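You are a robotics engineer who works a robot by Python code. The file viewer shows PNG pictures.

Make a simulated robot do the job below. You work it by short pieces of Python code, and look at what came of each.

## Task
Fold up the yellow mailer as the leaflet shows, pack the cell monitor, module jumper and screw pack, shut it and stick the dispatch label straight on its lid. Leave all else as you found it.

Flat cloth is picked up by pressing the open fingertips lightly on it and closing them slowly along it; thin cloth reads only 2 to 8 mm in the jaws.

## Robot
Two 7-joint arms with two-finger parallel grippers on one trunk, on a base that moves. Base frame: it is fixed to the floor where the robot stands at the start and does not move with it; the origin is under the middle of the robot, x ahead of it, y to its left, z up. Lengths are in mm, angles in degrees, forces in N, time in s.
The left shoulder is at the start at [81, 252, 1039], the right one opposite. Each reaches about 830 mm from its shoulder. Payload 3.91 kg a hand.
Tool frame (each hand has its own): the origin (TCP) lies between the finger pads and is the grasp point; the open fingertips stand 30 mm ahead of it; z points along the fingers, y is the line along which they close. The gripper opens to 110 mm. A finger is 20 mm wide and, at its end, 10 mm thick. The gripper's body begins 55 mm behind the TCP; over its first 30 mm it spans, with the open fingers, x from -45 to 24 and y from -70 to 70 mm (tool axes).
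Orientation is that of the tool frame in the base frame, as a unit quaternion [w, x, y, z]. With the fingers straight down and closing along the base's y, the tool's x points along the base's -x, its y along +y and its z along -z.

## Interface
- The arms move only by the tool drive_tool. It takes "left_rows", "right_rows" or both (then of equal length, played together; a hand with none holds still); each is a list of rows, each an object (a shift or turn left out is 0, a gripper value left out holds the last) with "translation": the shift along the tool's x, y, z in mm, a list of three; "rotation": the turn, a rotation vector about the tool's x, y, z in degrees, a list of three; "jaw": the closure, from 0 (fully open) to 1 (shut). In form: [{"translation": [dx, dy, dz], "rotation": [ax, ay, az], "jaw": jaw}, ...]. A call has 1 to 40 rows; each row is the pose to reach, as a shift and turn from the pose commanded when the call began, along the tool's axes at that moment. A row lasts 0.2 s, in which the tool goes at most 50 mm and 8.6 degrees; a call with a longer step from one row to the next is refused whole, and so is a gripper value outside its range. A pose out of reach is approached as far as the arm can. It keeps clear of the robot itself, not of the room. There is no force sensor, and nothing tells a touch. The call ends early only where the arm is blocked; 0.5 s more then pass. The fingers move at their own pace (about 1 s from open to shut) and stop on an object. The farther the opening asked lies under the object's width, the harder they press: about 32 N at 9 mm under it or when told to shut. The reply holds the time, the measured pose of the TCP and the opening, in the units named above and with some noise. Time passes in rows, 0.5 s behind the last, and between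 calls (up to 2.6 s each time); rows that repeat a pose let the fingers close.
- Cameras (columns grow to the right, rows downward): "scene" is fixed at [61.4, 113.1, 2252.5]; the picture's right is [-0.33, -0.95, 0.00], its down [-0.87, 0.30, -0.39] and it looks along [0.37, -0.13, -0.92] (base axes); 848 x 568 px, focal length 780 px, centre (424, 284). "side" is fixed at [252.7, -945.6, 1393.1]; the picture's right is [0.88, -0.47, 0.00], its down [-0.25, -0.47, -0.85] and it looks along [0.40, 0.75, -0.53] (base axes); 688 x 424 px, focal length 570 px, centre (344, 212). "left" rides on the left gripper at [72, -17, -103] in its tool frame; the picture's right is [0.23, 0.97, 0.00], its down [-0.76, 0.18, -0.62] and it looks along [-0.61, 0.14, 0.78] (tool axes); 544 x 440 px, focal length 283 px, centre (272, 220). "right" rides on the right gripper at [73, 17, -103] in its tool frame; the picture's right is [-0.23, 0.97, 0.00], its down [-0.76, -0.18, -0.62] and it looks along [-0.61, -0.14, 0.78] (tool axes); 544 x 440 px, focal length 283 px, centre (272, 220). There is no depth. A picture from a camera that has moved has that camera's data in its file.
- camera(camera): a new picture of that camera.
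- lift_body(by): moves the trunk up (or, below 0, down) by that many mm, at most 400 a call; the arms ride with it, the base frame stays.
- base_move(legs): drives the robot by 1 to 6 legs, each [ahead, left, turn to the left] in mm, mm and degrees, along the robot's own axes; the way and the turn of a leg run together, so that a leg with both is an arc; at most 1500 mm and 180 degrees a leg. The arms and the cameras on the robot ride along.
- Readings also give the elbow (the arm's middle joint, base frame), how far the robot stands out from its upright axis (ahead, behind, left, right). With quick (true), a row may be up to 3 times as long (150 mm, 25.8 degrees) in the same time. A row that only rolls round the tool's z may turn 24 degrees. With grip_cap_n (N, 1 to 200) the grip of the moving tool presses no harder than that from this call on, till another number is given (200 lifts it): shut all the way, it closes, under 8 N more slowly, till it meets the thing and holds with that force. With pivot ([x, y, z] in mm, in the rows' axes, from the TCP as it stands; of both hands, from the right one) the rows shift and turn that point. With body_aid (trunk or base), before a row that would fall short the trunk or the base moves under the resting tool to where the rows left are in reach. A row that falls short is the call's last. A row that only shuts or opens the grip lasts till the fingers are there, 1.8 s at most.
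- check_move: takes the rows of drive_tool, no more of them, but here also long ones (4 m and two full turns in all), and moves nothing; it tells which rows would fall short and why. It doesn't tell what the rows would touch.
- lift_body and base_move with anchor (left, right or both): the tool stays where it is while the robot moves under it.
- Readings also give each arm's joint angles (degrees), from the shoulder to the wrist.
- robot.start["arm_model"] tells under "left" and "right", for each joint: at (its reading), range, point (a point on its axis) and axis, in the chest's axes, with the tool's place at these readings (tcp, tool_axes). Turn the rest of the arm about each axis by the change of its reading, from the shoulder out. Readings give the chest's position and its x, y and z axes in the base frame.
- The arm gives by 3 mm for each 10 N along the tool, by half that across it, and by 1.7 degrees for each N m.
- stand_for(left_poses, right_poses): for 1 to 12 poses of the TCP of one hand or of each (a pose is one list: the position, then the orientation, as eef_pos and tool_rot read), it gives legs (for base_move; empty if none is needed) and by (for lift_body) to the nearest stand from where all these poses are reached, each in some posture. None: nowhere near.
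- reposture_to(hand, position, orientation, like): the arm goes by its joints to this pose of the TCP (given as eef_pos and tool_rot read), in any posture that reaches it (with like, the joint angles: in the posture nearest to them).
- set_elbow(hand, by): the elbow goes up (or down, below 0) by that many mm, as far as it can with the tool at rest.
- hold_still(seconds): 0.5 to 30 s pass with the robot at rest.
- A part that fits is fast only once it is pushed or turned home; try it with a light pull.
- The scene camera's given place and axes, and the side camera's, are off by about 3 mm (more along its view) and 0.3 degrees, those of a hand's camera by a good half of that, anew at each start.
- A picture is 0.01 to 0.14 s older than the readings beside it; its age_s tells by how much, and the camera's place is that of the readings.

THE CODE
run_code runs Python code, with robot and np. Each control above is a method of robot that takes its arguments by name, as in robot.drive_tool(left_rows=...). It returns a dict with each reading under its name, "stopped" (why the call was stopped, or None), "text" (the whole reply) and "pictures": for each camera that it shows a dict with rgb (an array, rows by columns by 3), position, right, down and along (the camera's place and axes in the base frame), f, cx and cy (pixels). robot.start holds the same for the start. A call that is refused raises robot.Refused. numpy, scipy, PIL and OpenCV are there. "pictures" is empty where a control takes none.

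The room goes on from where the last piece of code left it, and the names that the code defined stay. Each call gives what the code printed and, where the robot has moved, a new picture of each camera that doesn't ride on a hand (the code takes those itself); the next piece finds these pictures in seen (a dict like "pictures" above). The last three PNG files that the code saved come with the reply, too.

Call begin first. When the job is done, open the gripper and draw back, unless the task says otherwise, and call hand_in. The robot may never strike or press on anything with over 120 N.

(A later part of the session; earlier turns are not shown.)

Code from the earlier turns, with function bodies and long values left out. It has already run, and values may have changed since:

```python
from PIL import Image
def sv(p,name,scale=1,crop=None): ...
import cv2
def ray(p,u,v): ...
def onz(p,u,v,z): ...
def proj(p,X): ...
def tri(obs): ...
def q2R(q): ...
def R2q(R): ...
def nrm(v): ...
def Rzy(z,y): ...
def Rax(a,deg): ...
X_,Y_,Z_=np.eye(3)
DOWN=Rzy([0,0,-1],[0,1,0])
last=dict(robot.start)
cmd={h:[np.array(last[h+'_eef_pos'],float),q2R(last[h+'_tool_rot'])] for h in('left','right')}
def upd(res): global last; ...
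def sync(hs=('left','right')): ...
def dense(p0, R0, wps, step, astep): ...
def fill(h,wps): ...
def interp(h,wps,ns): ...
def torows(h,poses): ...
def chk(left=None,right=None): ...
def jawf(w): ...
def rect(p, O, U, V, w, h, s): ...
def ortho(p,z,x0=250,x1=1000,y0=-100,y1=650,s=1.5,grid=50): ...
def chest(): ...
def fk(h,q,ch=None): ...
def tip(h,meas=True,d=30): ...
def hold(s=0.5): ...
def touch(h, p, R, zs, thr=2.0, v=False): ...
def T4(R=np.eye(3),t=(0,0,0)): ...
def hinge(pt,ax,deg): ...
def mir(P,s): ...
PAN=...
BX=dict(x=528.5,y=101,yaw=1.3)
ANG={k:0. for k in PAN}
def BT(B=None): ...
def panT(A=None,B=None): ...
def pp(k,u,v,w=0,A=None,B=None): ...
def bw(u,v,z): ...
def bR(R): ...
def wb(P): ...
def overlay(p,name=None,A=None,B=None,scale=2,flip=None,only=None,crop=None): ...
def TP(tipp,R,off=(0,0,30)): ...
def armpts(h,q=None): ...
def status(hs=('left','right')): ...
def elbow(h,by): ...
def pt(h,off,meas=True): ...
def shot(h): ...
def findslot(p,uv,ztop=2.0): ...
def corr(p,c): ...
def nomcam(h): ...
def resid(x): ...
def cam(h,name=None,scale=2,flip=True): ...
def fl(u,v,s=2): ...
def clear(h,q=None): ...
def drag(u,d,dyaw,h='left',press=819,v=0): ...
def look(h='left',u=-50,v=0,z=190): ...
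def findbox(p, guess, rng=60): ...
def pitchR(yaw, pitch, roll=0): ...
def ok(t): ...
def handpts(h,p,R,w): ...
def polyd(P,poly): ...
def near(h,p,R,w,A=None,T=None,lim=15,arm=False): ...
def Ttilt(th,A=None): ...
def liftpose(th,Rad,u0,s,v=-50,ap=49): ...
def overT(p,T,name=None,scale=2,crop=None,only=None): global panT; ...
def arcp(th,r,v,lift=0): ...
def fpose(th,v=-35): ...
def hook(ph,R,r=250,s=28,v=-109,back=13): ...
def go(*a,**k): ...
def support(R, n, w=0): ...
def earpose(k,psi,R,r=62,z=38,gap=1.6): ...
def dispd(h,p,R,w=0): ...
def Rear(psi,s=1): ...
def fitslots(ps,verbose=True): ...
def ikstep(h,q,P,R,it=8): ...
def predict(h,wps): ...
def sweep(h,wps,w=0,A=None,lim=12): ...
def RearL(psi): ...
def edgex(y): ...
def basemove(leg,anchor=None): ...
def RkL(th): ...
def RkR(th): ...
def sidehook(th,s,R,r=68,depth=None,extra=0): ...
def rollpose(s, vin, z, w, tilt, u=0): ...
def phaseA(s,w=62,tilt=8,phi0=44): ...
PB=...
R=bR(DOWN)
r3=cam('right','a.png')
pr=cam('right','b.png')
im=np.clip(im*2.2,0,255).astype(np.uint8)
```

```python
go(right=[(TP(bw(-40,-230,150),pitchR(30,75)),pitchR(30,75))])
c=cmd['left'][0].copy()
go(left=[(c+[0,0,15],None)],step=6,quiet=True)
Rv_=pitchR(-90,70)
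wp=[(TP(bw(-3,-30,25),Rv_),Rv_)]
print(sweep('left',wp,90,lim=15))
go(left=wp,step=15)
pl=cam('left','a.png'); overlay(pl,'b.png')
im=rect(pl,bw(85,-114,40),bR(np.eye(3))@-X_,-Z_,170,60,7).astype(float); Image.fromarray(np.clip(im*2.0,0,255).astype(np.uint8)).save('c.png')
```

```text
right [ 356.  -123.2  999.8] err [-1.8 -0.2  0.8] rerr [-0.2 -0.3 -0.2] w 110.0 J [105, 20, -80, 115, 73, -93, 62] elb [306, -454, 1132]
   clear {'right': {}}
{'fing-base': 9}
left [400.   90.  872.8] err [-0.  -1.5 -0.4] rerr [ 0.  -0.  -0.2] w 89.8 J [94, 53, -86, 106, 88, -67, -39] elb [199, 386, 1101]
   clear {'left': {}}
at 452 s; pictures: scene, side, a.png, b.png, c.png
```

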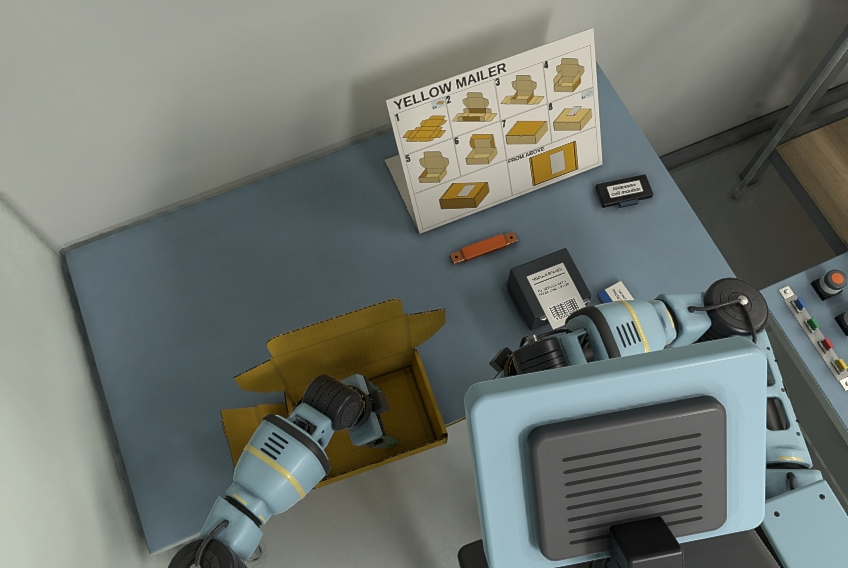

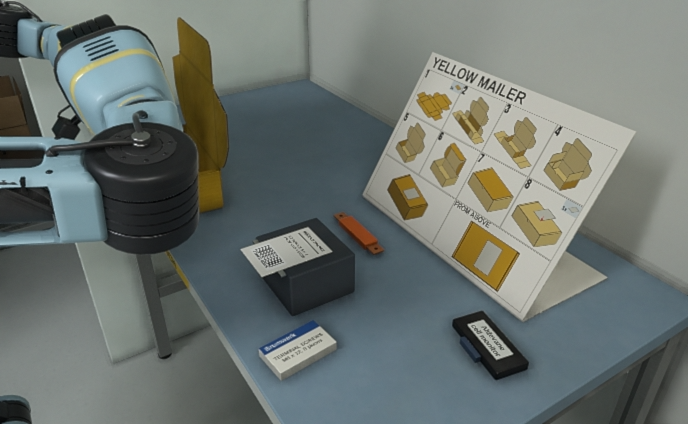

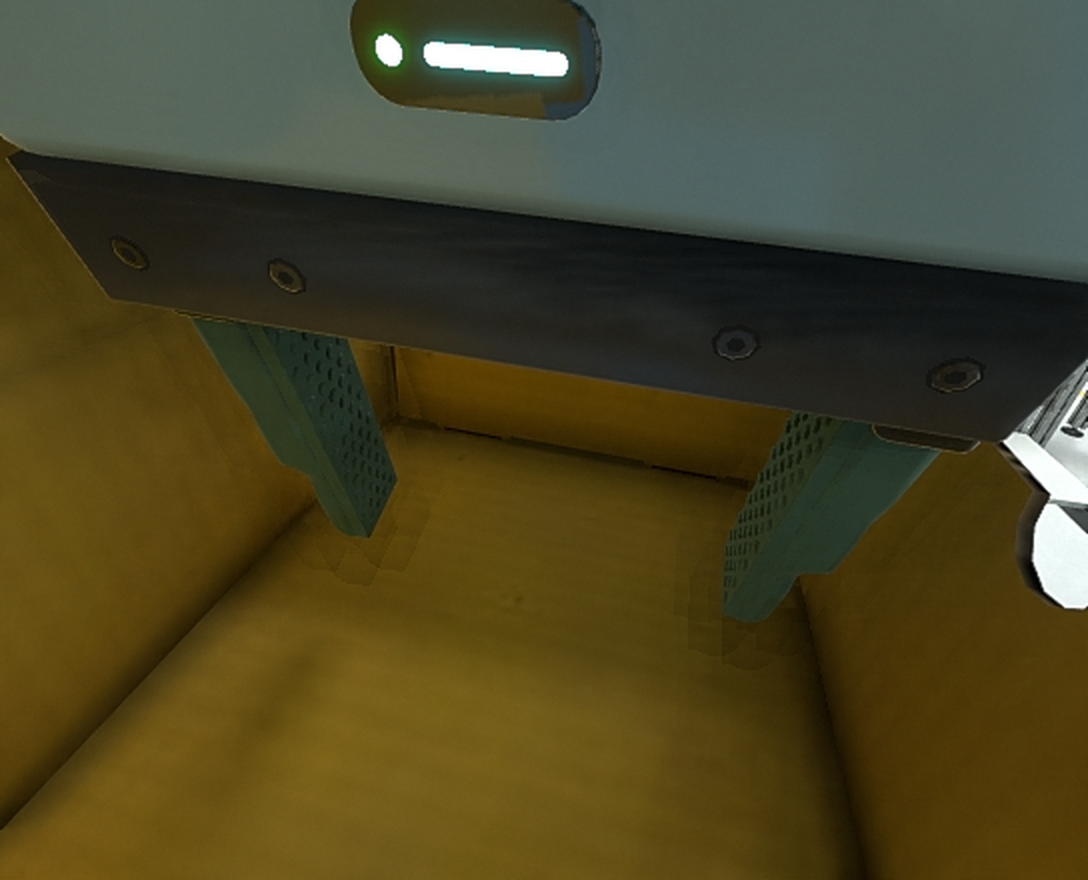

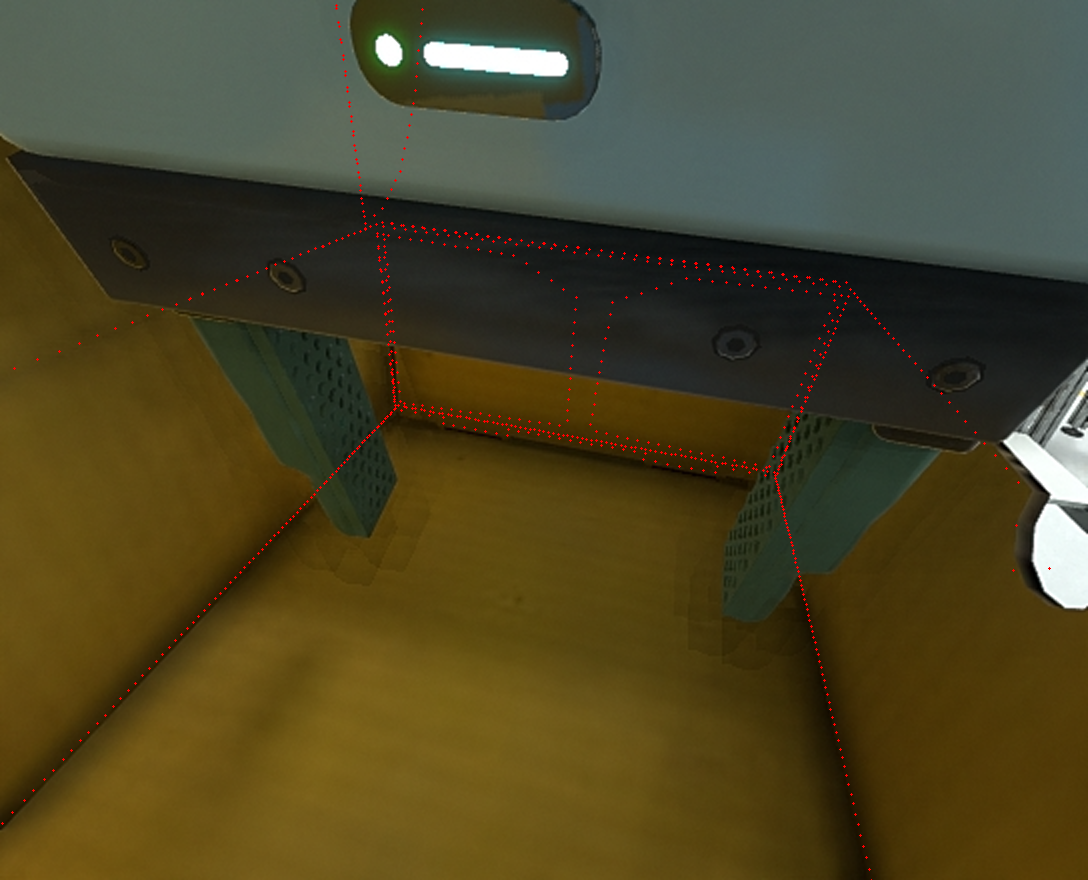

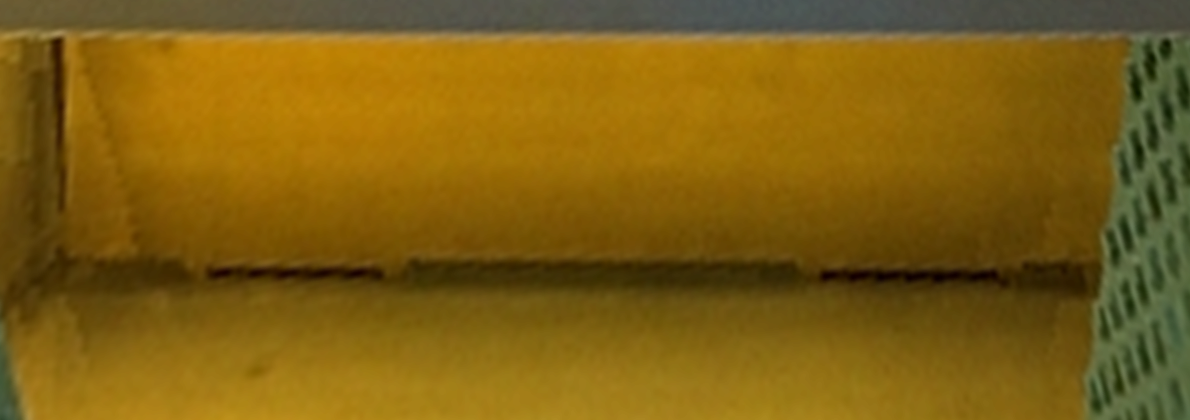

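```python
go(left=[(TP(bw(-3,15,25),Rv_),Rv_)],step=15)
def tabs(p,s=-1,v=116):
    im=rect(p,bw(85*(-s),s*v,22),bR(np.eye(3))@X_*s,-Z_,170,32,7).astype(float); return np.clip(im*2.0,0,255).astype(np.uint8)
ims=[tabs(cam('left'))]
R=bR(Rax(X_,-2.5)@DOWN)
wp=[(TP(bw(-10,-121,110),R),R,jawf(34)),(TP(bw(0,-120,95),R),R),(TP(bw(0,-120,15),R),R)]
print(chk(right=wp))
go(right=wp[:2]); go(right=wp[2:],step=15)
go(right=[(TP(bw(0,-121.5,15),R),R,jawf(15))],quiet=True); ims.append(tabs(cam('left')))
go(right=[(TP(bw(0,-122.5,16),R),R,jawf(2))]); ims.append(tabs(cam('left')))
r1=cam('right','a.png')
go(right=[(TP(bw(0,-122.5,11),R),R)],step=2); ims.append(tabs(cam('left')))
r1=cam('right','b.png')
Image.fromarray(np.vstack(ims)).save('c.png')
```

```text
left [399.2 134.3 875. ] err [-0.5 -2.2  1.8] rerr [ 0.  -0.2 -0.2] w 89.8 J [93, 58, -84, 106, 91, -67, -46] elb [175, 406, 1106]
   clear {'left': {'lwall': 55}}
every row is in reach
right [403.5  -6.4 944.3] err [-0.2  1.  -0.7] rerr [-0.  0.  0.] w 33.3 J [103, -8, -83, 71, 77, -97, 76] elb [308, -292, 1115]
   clear {'right': {}}
right [403.3  -8.1 864.9] err [-0.4 -0.7 -0.1] rerr [-0.  0.  0.] w 33.3 J [96, -8, -88, 66, 72, -90, 74] elb [296, -286, 1080]
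   clear {'right': {}}
right [404.9  -9.4 867.9] err [1.2 0.5 1.9] rerr [1.2 0.  0. ] w 8.4 J [96, -7, -87, 68, 72, -89, 75] elb [298, -294, 1078]
   clear {'right': {}}
right [404.  -10.  865.3] err [ 0.3 -0.1  4.3] rerr [ 1.8  0.  -0.1] w 8.4 J [96, -7, -87, 68, 72, -89, 74] elb [296, -295, 1071]
   clear {'right': {}}
at 459 s; pictures: scene, side, a.png, b.png, c.png
```

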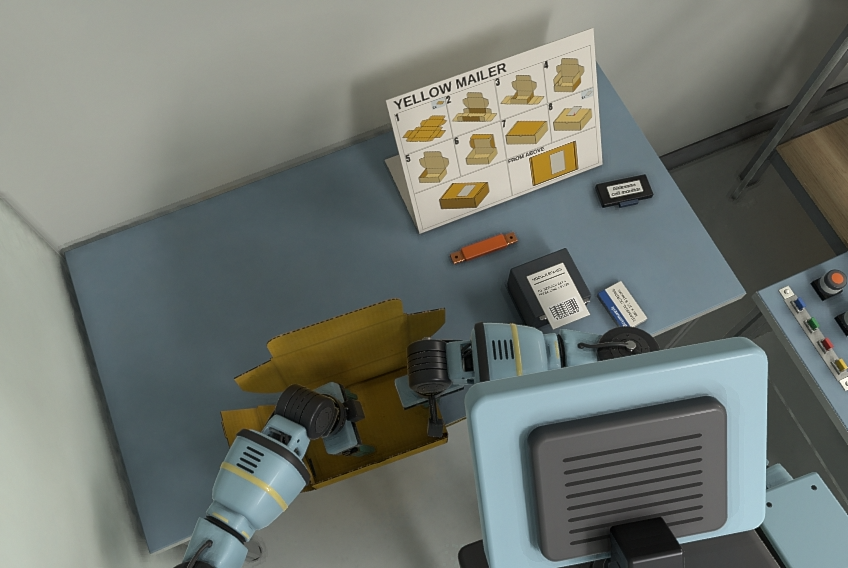

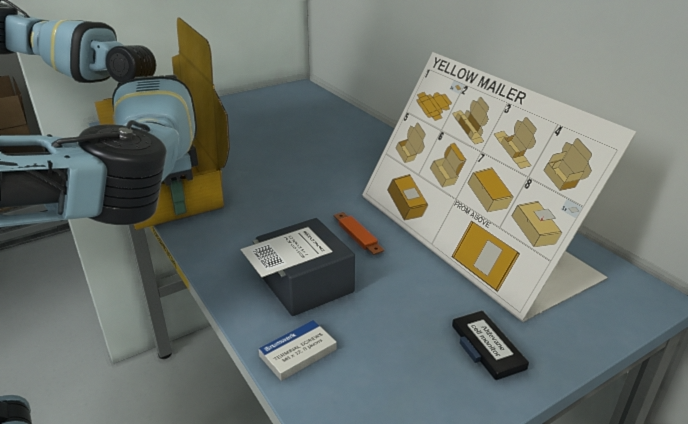

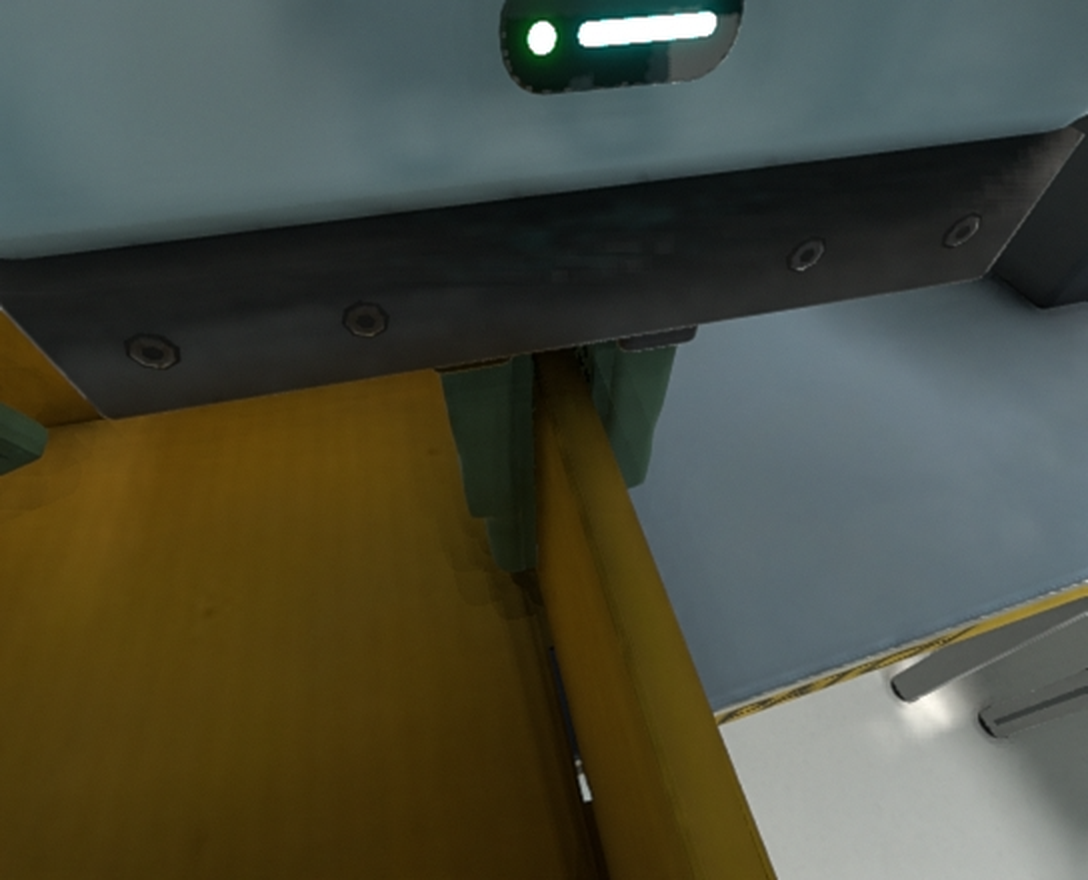

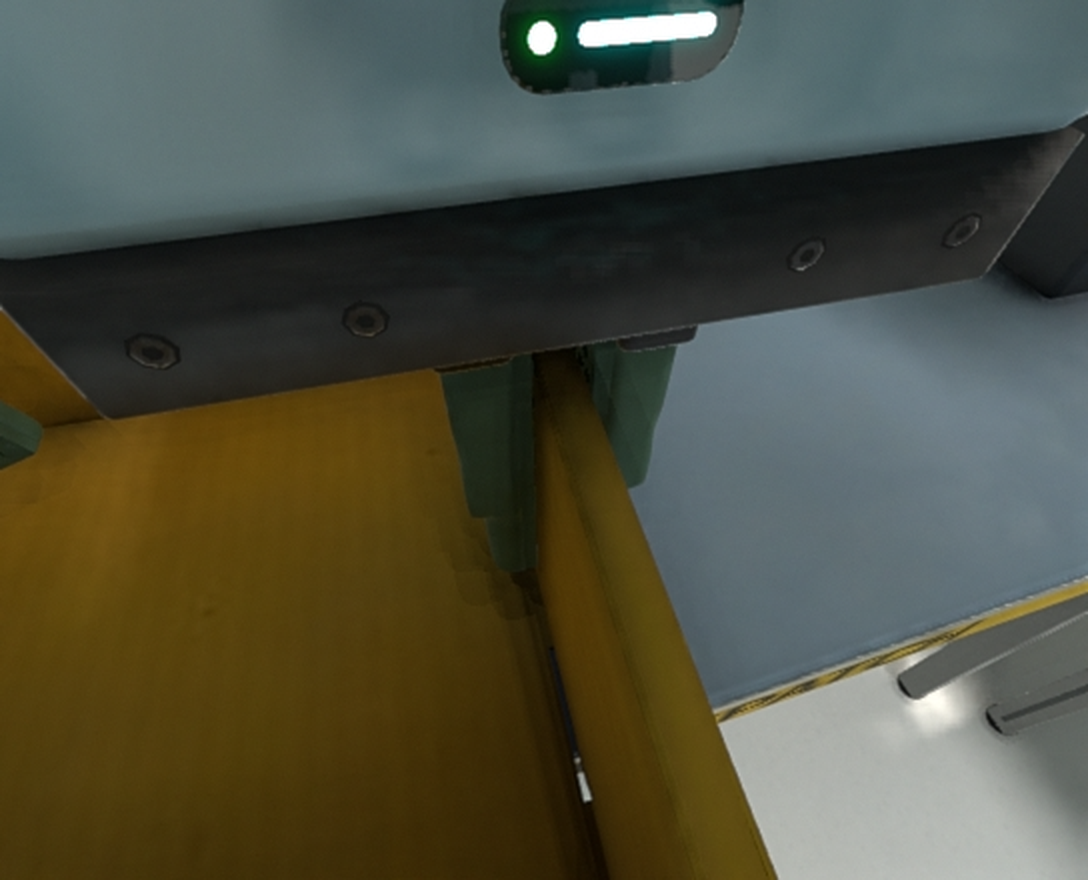

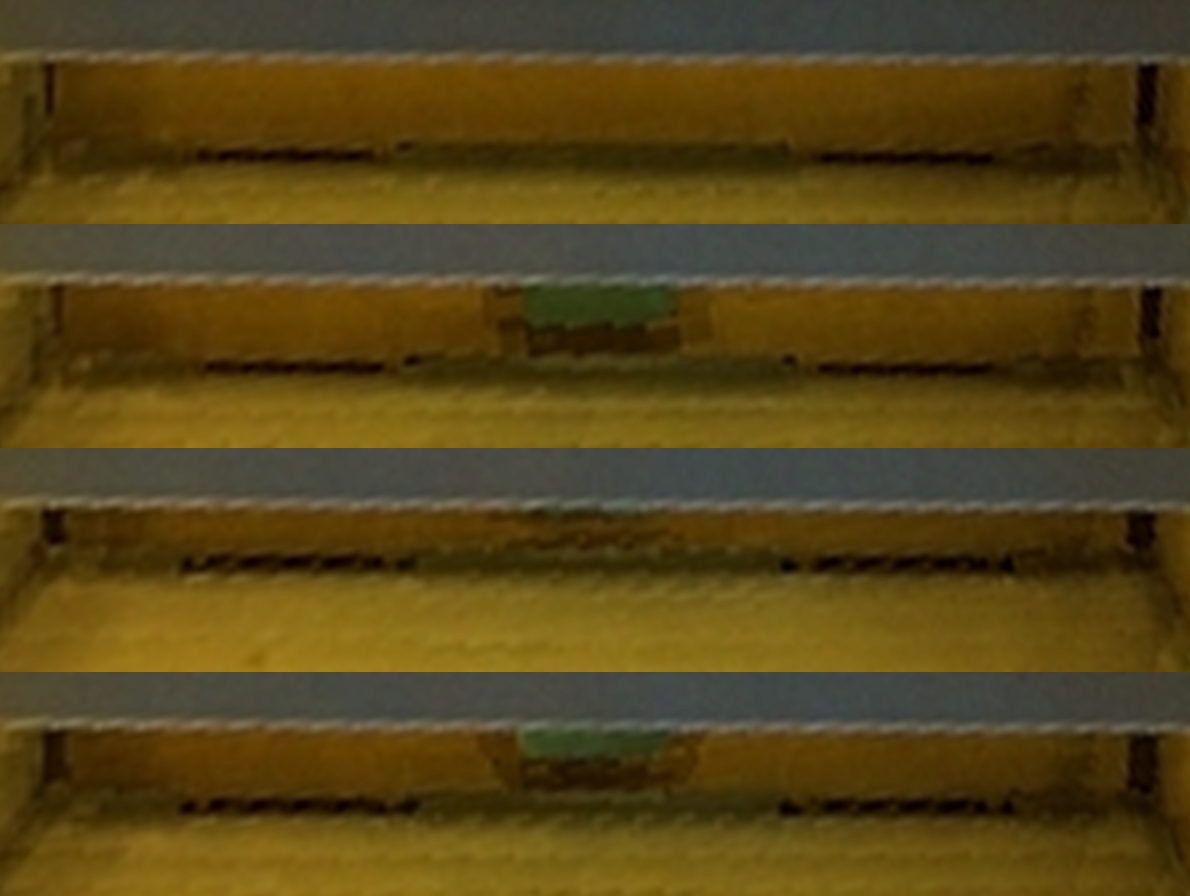

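```python
ims=[tabs(cam('left'))]
R=bR(Rax(X_,-1)@DOWN)
go(right=[(TP(bw(0,-122.5,12),R),R,jawf(7))],quiet=True); print(last['right_gripper_width']); ims.append(tabs(cam('left')))
for w in (10.5,14,22):
    go(right=[(None,None,jawf(w))],quiet=True); hold(0.6); print(last['right_gripper_width']); ims.append(tabs(cam('left')))
r1=cam('right','b.png')
Image.fromarray(np.vstack(ims)).save('c.png')
```

```text
9.5
13.3
14.1
22.1
at 464 s; pictures: scene, side, b.png, c.png
```

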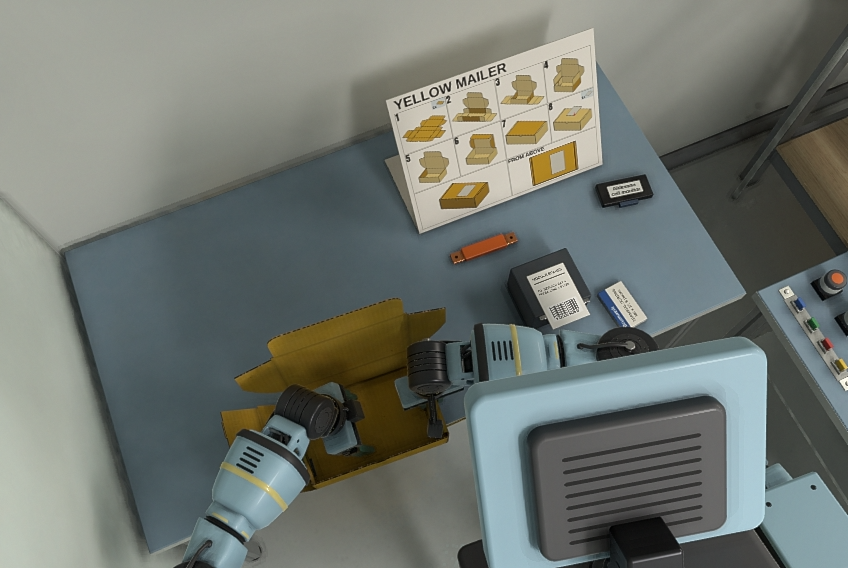

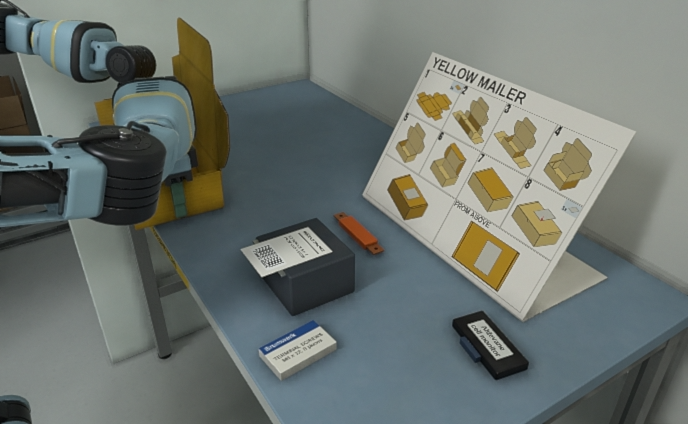

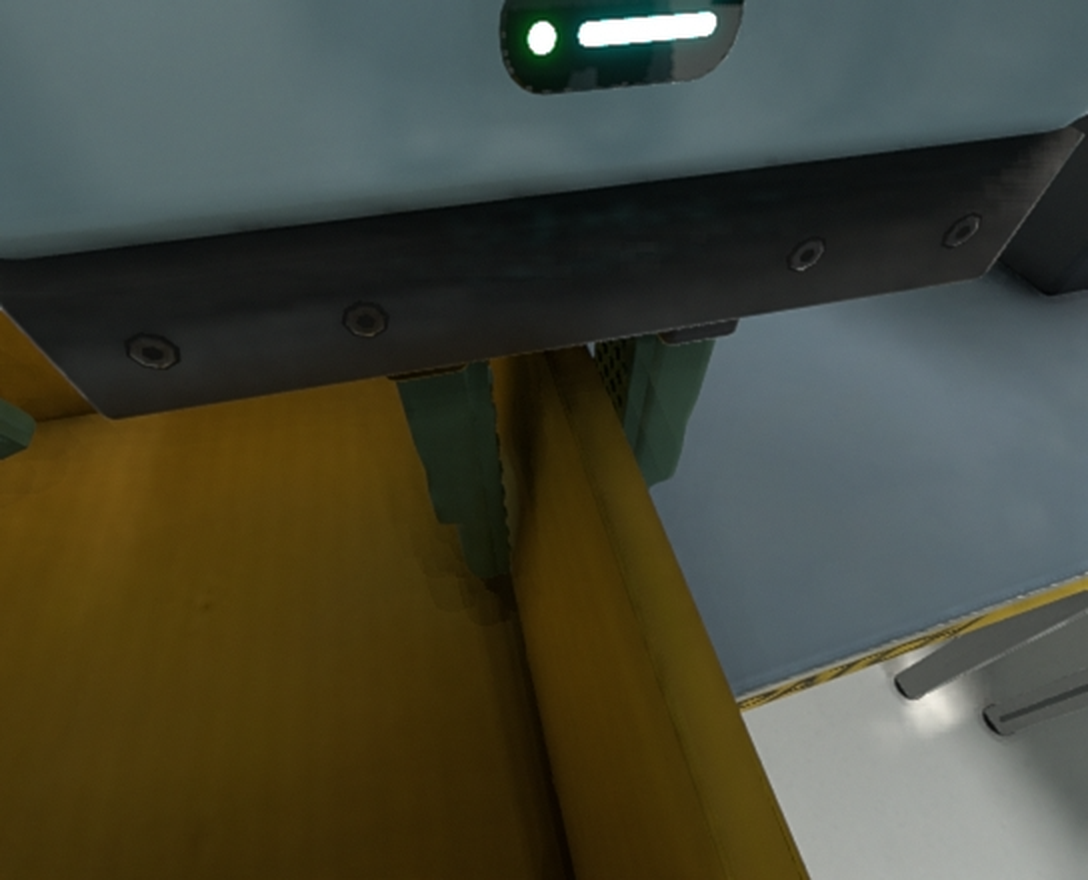

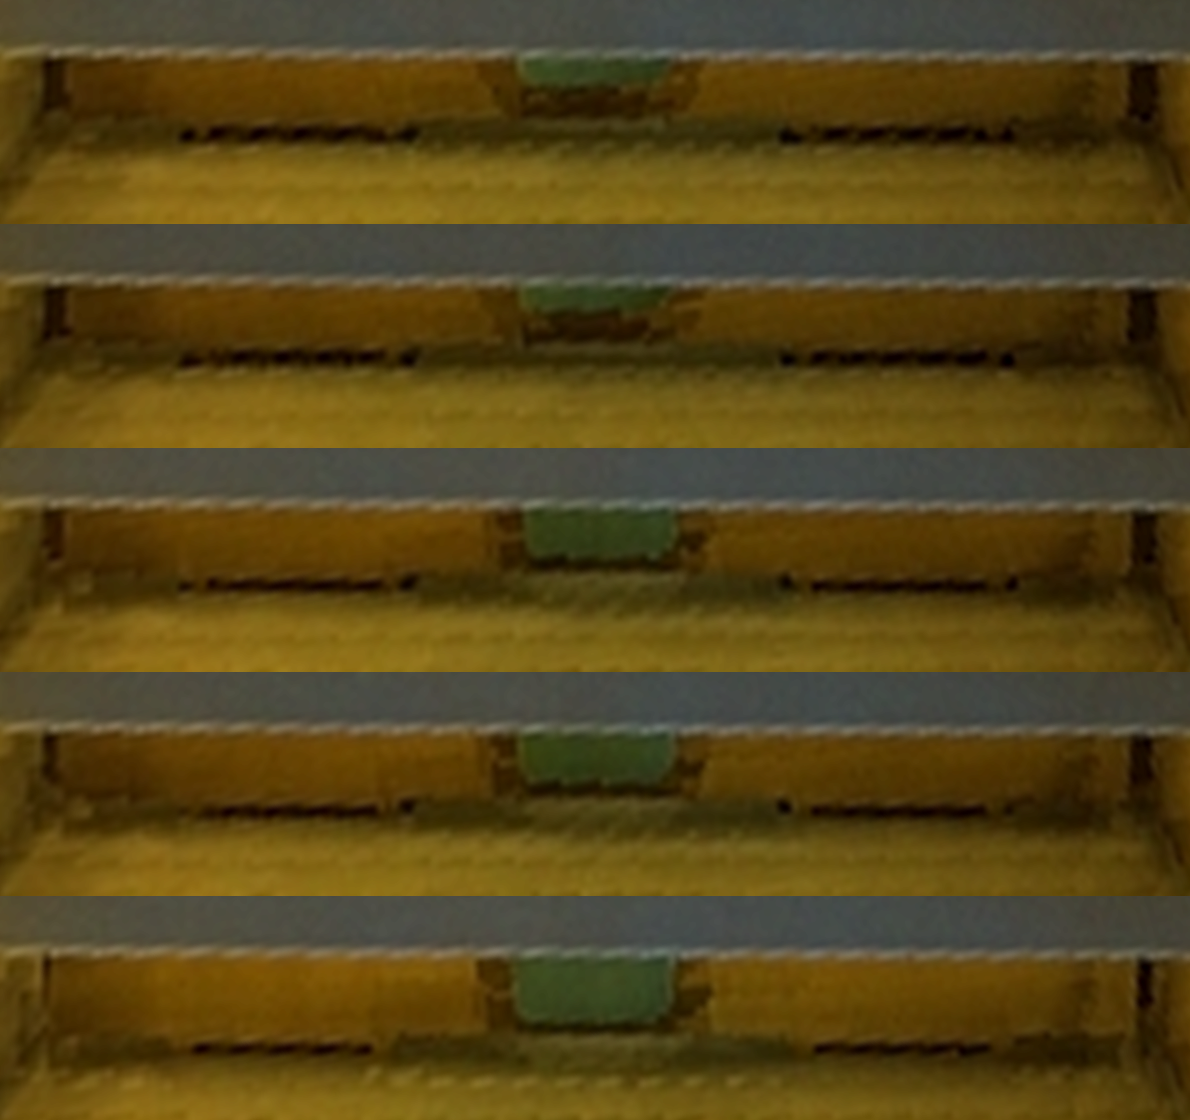

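```python
status()
print(BX, ANG)
pl=cam('left','l.png'); pr=cam('right','r.png')
print(PB)
```

```text
left [399.4 133.5 873.7] err [-0.3 -3.   0.5] rerr [ 0.1 -0.1 -0.2] w 89.8 J [93, 58, -84, 106, 90, -67, -46] elb [175, 404, 1107]
right [402.4 -10.7 863.4] err [-1.4  0.   1.4] rerr [-0.   0.  -0.1] w 22.1 J [95, -7, -88, 68, 72, -89, 75] elb [294, -293, 1075]
   clear {'left': {'lwall': 56}, 'right': {}}
{'x': np.float64(402.8597444804838), 'y': np.float64(111.24543627776679), 'yaw': np.float64(0.4193847875490484), 'z': 821.5} {'base': 0.0, 'front': 88, 'back': 88, 'lid': -1, 'tuck': 0.0, 'feL': 86, 'beL': 84, 'sideL': 51, 'spL': 0.0, 'inL': 0.0, 'wL': 0.0, 'feR': 90, 'beR': 90, 'sideR': 90, 'spR': 90, 'inR': 90, 'wR': 0.0}
[(72.5, 82.6, 62, 8), (71, 74, 62, 8), (70, 66, 62, 8), (71, 58, 57, 6), (75, 49, 52, 5), (80, 41, 47, 4), (86, 33, 41, 3), (93, 27, 34, 2), (100, 23, 27, 1), (107, 20, 20, 0)]
at 464 s; pictures: l.png, r.png
```

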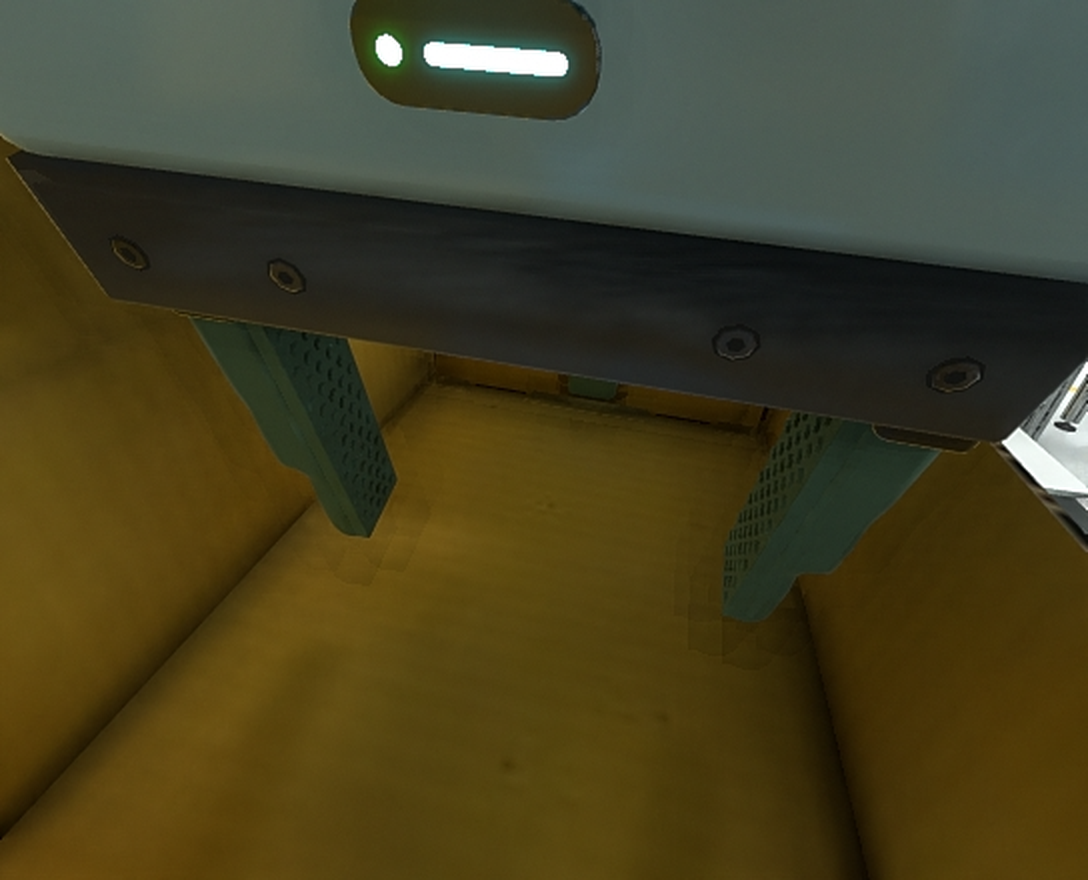

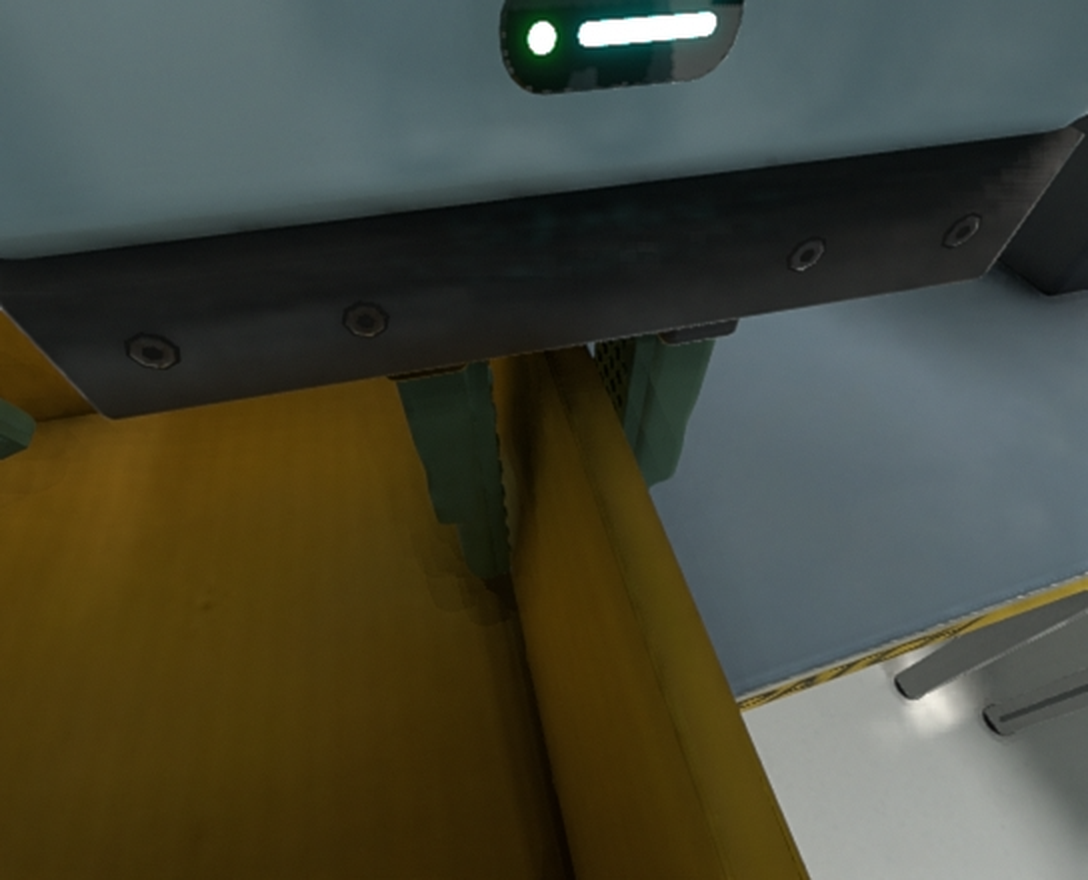

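```python
ps=[cam('left') for i in range(6)]
avg=np.mean([p['rgb'].astype(float) for p in ps],0)
pa=dict(ps[0]); pa['rgb']=avg.astype(np.uint8)
im=avg[::-1,::-1][160:235,200:410]
im=np.clip(im*2.5,0,255).astype(np.uint8)
sv(np.ascontiguousarray(im),'a.png',6)
sv(tabs(pa),'b.png',1)
print(ps[0]['position'], wb(ps[0]['position']))
for k,v in PAN.items(): print(k,v)
```

```text
[382.7 236.1 946.7] [-19.3 125.  126.7]
base (None, None, None, [(-81.08725000000001, -124.55875), (-81.08725000000001, 124.55875), (81.08725000000001, 124.55875), (81.08725000000001, -124.55875)])
front ('base', (-81.08725000000001, 0.0), (0, 1, 0), [(-81.08725000000001, -122.0775), (-157.0135, -122.0775), (-157.0135, -9.925), (-146.59225, 0.0), (-157.0135, 9.925), (-157.0135, 122.0775), (-81.08725000000001, 122.0775)])
back ('base', (81.08725000000001, 0.0), (0, -1, 0), [(81.08725000000001, -122.0775), (158.006, -122.0775), (158.006, 122.0775), (81.08725000000001, 122.0775)])
lid ('back', (158.006, 0.0), (0, -1, 0), [(158.006, -114.1375), (313.63, -114.1375), (313.63, 114.1375), (158.006, 114.1375)])
tuck ('lid', (313.63, 0.0), (0, -1, 0), [(313.63, -109.17500000000001), (369.21000000000004, -109.17500000000001), (385.09000000000003, -94.28750000000001), (385.09000000000003, 94.28750000000001), (369.21000000000004, 109.17500000000001), (313.63, 109.17500000000001)])
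feL ('front', (0.0, 122.0775), (1, 0, 0), [(-84.3625, 122.0775), (-84.3625, 195.5225), (-87.34, 198.5), (-138.95000000000002, 198.5), (-151.85250000000002, 174.68), (-154.83, 122.0775)])
beL ('back', (0.0, 122.0775), (1, 0, 0), [(84.3625, 122.0775), (84.3625, 195.5225), (87.34, 198.5), (138.95000000000002, 198.5), (151.85250000000002, 174.68), (154.83, 122.0775)])
sideL ('base', (0.0, 124.55875), (1, 0, 0), [(-82.3775, 124.55875), (-82.3775, 201.97375000000002), (82.3775, 201.97375000000002), (82.3775, 124.55875)])
spL ('sideL', (0.0, 201.97375000000002), (1, 0, 0), [(-78.90375, 201.97375000000002), (-78.90375, 208.425), (78.90375, 208.425), (78.90375, 201.97375000000002)])
inL ('spL', (0.0, 208.425), (1, 0, 0), [(-78.90375, 208.425), (-76.4225, 283.855), (-57.565000000000005, 283.855), (-57.565000000000005, 286.83250000000004), (-28.782500000000002, 286.83250000000004), (-28.782500000000002, 283.855), (28.782500000000002, 283.855), (28.782500000000002, 286.83250000000004), (57.565000000000005, 286.83250000000004), (57.565000000000005, 283.855), (76.4225, 283.855), (78.90375, 208.425)])
wL ('lid', (0.0, 114.1375), (1, 0, 0), [(159.79250000000002, 114.1375), (162.77, 129.025), (173.6875, 146.89000000000001), (196.51500000000001, 165.7475), (228.275, 181.6275), (285.84000000000003, 181.6275), (308.6675, 114.1375)])
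feR ('front', (0.0, -122.0775), (-1, 0, 0), [(-84.3625, -122.0775), (-84.3625, -195.5225), (-87.34, -198.5), (-138.95000000000002, -198.5), (-151.85250000000002, -174.68), (-154.83, -122.0775)])
beR ('back', (0.0, -122.0775), (-1, 0, 0), [(84.3625, -122.0775), (84.3625, -195.5225), (87.34, -198.5), (138.95000000000002, -198.5), (151.85250000000002, -174.68), (154.83, -122.0775)])
sideR ('base', (0.0, -124.55875), (-1, 0, 0), [(-82.3775, -124.55875), (-82.3775, -201.97375000000002), (82.3775, -201.97375000000002), (82.3775, -124.55875)])
spR ('sideR', (0.0, -201.97375000000002), (-1, 0, 0), [(-78.90375, -201.97375000000002), (-78.90375, -208.425), (78.90375, -208.425), (78.90375, -201.97375000000002)])
inR ('spR', (0.0, -208.425), (-1, 0, 0), [(-78.90375, -208.425), (-76.4225, -283.855), (-57.565000000000005, -283.855), (-57.565000000000005, -286.83250000000004), (-28.782500000000002, -286.83250000000004), (-28.782500000000002, -283.855), (28.782500000000002, -283.855), (28.782500000000002, -286.83250000000004), (57.565000000000005, -286.83250000000004), (57.565000000000005, -283.855), (76.4225, -283.855), (78.90375, -208.425)])
wR ('lid', (0.0, -114.1375), (-1, 0, 0), [(159.79250000000002, -114.1375), (162.77, -129.025), (173.6875, -146.89000000000001), (196.51500000000001, -165.7475), (228.275, -181.6275), (285.84000000000003, -181.6275), (308.6675, -114.1375)])
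at 464 s; pictures: a.png, b.png
```

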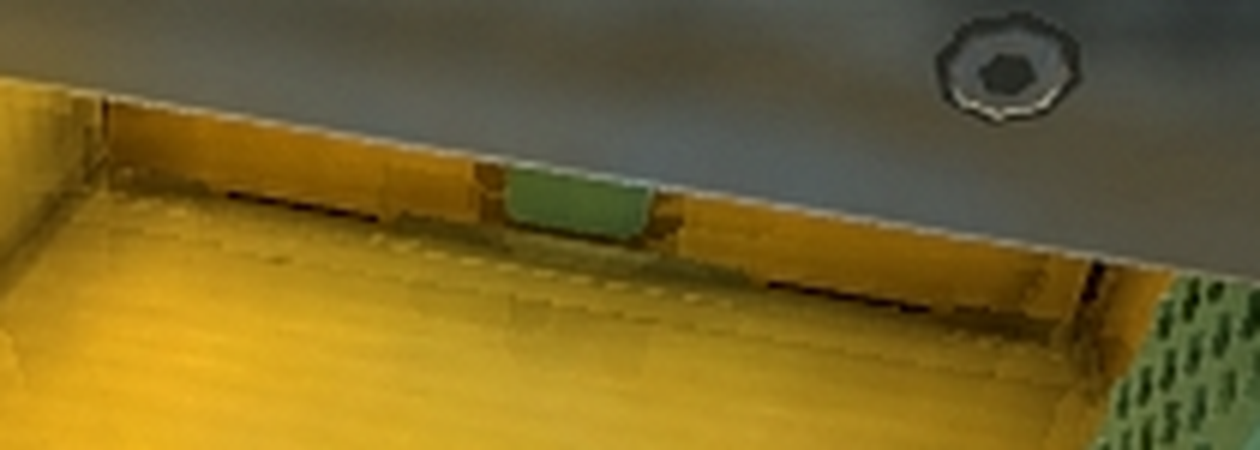

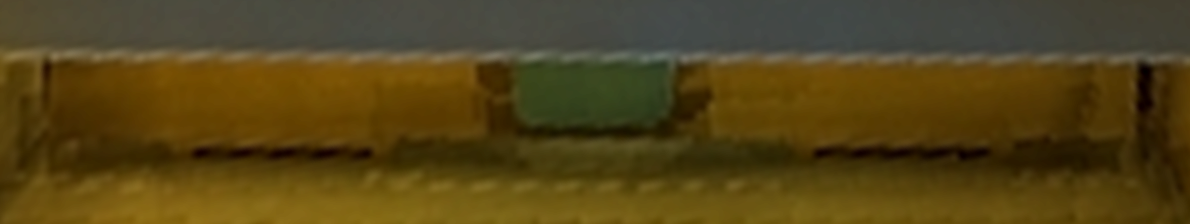

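```python
Rv_=pitchR(-90,64)
wl=[(TP(bw(-3,-15,20),Rv_),Rv_,jawf(90)),(TP(bw(-3,-15,-1.5),Rv_),Rv_,jawf(90))]
print(sweep('left',wl[:1],90), predict('left',wl))
go(left=wl[:1]); go(left=wl[1:],step=10)
def avgpic(h,n=4):
    ps=[cam(h) for i in range(n)]; pa=dict(ps[0]); pa['rgb']=np.mean([p['rgb'].astype(float) for p in ps],0).astype(np.uint8); return pa
S=[tabs(avgpic('left'))]
for vin,z,w,t in [(112,13,24,-8),(116,12,20,-8),(119,10,16,-8),(121,9,16,-8)]:
    go(right=[rollpose(-1,vin,z,w,t)],step=6,astep=4); hold(0.5)
    S.append(tabs(avgpic('left')))
    print(vin, last['right_gripper_opening'] if 'right_gripper_opening' in last else '', wb(tip('right')))
sv(np.vstack(S),'a.png',1)
pl=cam('left','l.png'); pr=cam('right','r.png')
```

```text
{} ({'lwall': 61, 'table': 64}, [88, 56, -84, 103, 92, -60, -48], array([ 178.,  397., 1084.]))
left [398.3 107.6 867.4] err [-1.6 -1.8  0.4] rerr [ 0.  -0.3 -0.2] w 89.8 J [90, 57, -83, 105, 93, -62, -47] elb [175, 400, 1091]
   clear {'left': {'lwall': 60}}
left [399.8 108.1 855. ] err [-0.1 -1.3  9.5] rerr [-0.2 -0.1 -0.1] w 90.4 J [88, 56, -83, 103, 92, -61, -48] elb [178, 398, 1084]
   clear {'left': {'lwall': 64}}
right [402.7  -8.7 865.4] err [-1.  -0.2  1. ] rerr [ 0.2 -0.3 -0.1] w 23.6 J [97, -12, -89, 62, 72, -94, 74] elb [290, -270, 1082]
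   clear {'right': {}}
112  [  -0.5 -123.9   15.9]
right [402.4  -9.7 866.5] err [-1.4  0.8  3.4] rerr [ 0.2 -0.3 -0.1] w 20.4 J [97, -11, -89, 62, 72, -94, 74] elb [291, -270, 1085]
   clear {'right': {}}
116  [  -1.2 -125.1   16.8]
right [403.3 -10.3 864.5] err [-0.5  1.2  3.7] rerr [ 0.5 -0.4 -0. ] w 16.9 J [97, -11, -89, 63, 72, -93, 74] elb [291, -273, 1081]
   clear {'right': {}}
119  [  -0.2 -125.4   14.6]
right [402.6 -11.4 864.3] err [-1.2  2.1  4.5] rerr [ 0.7 -0.3 -0.1] w 17.2 J [97, -11, -89, 63, 71, -93, 74] elb [296, -278, 1081]
   clear {'right': {}}
121  [  -1.  -126.6   14. ]
at 471 s; pictures: scene, side, a.png, l.png, r.png
```

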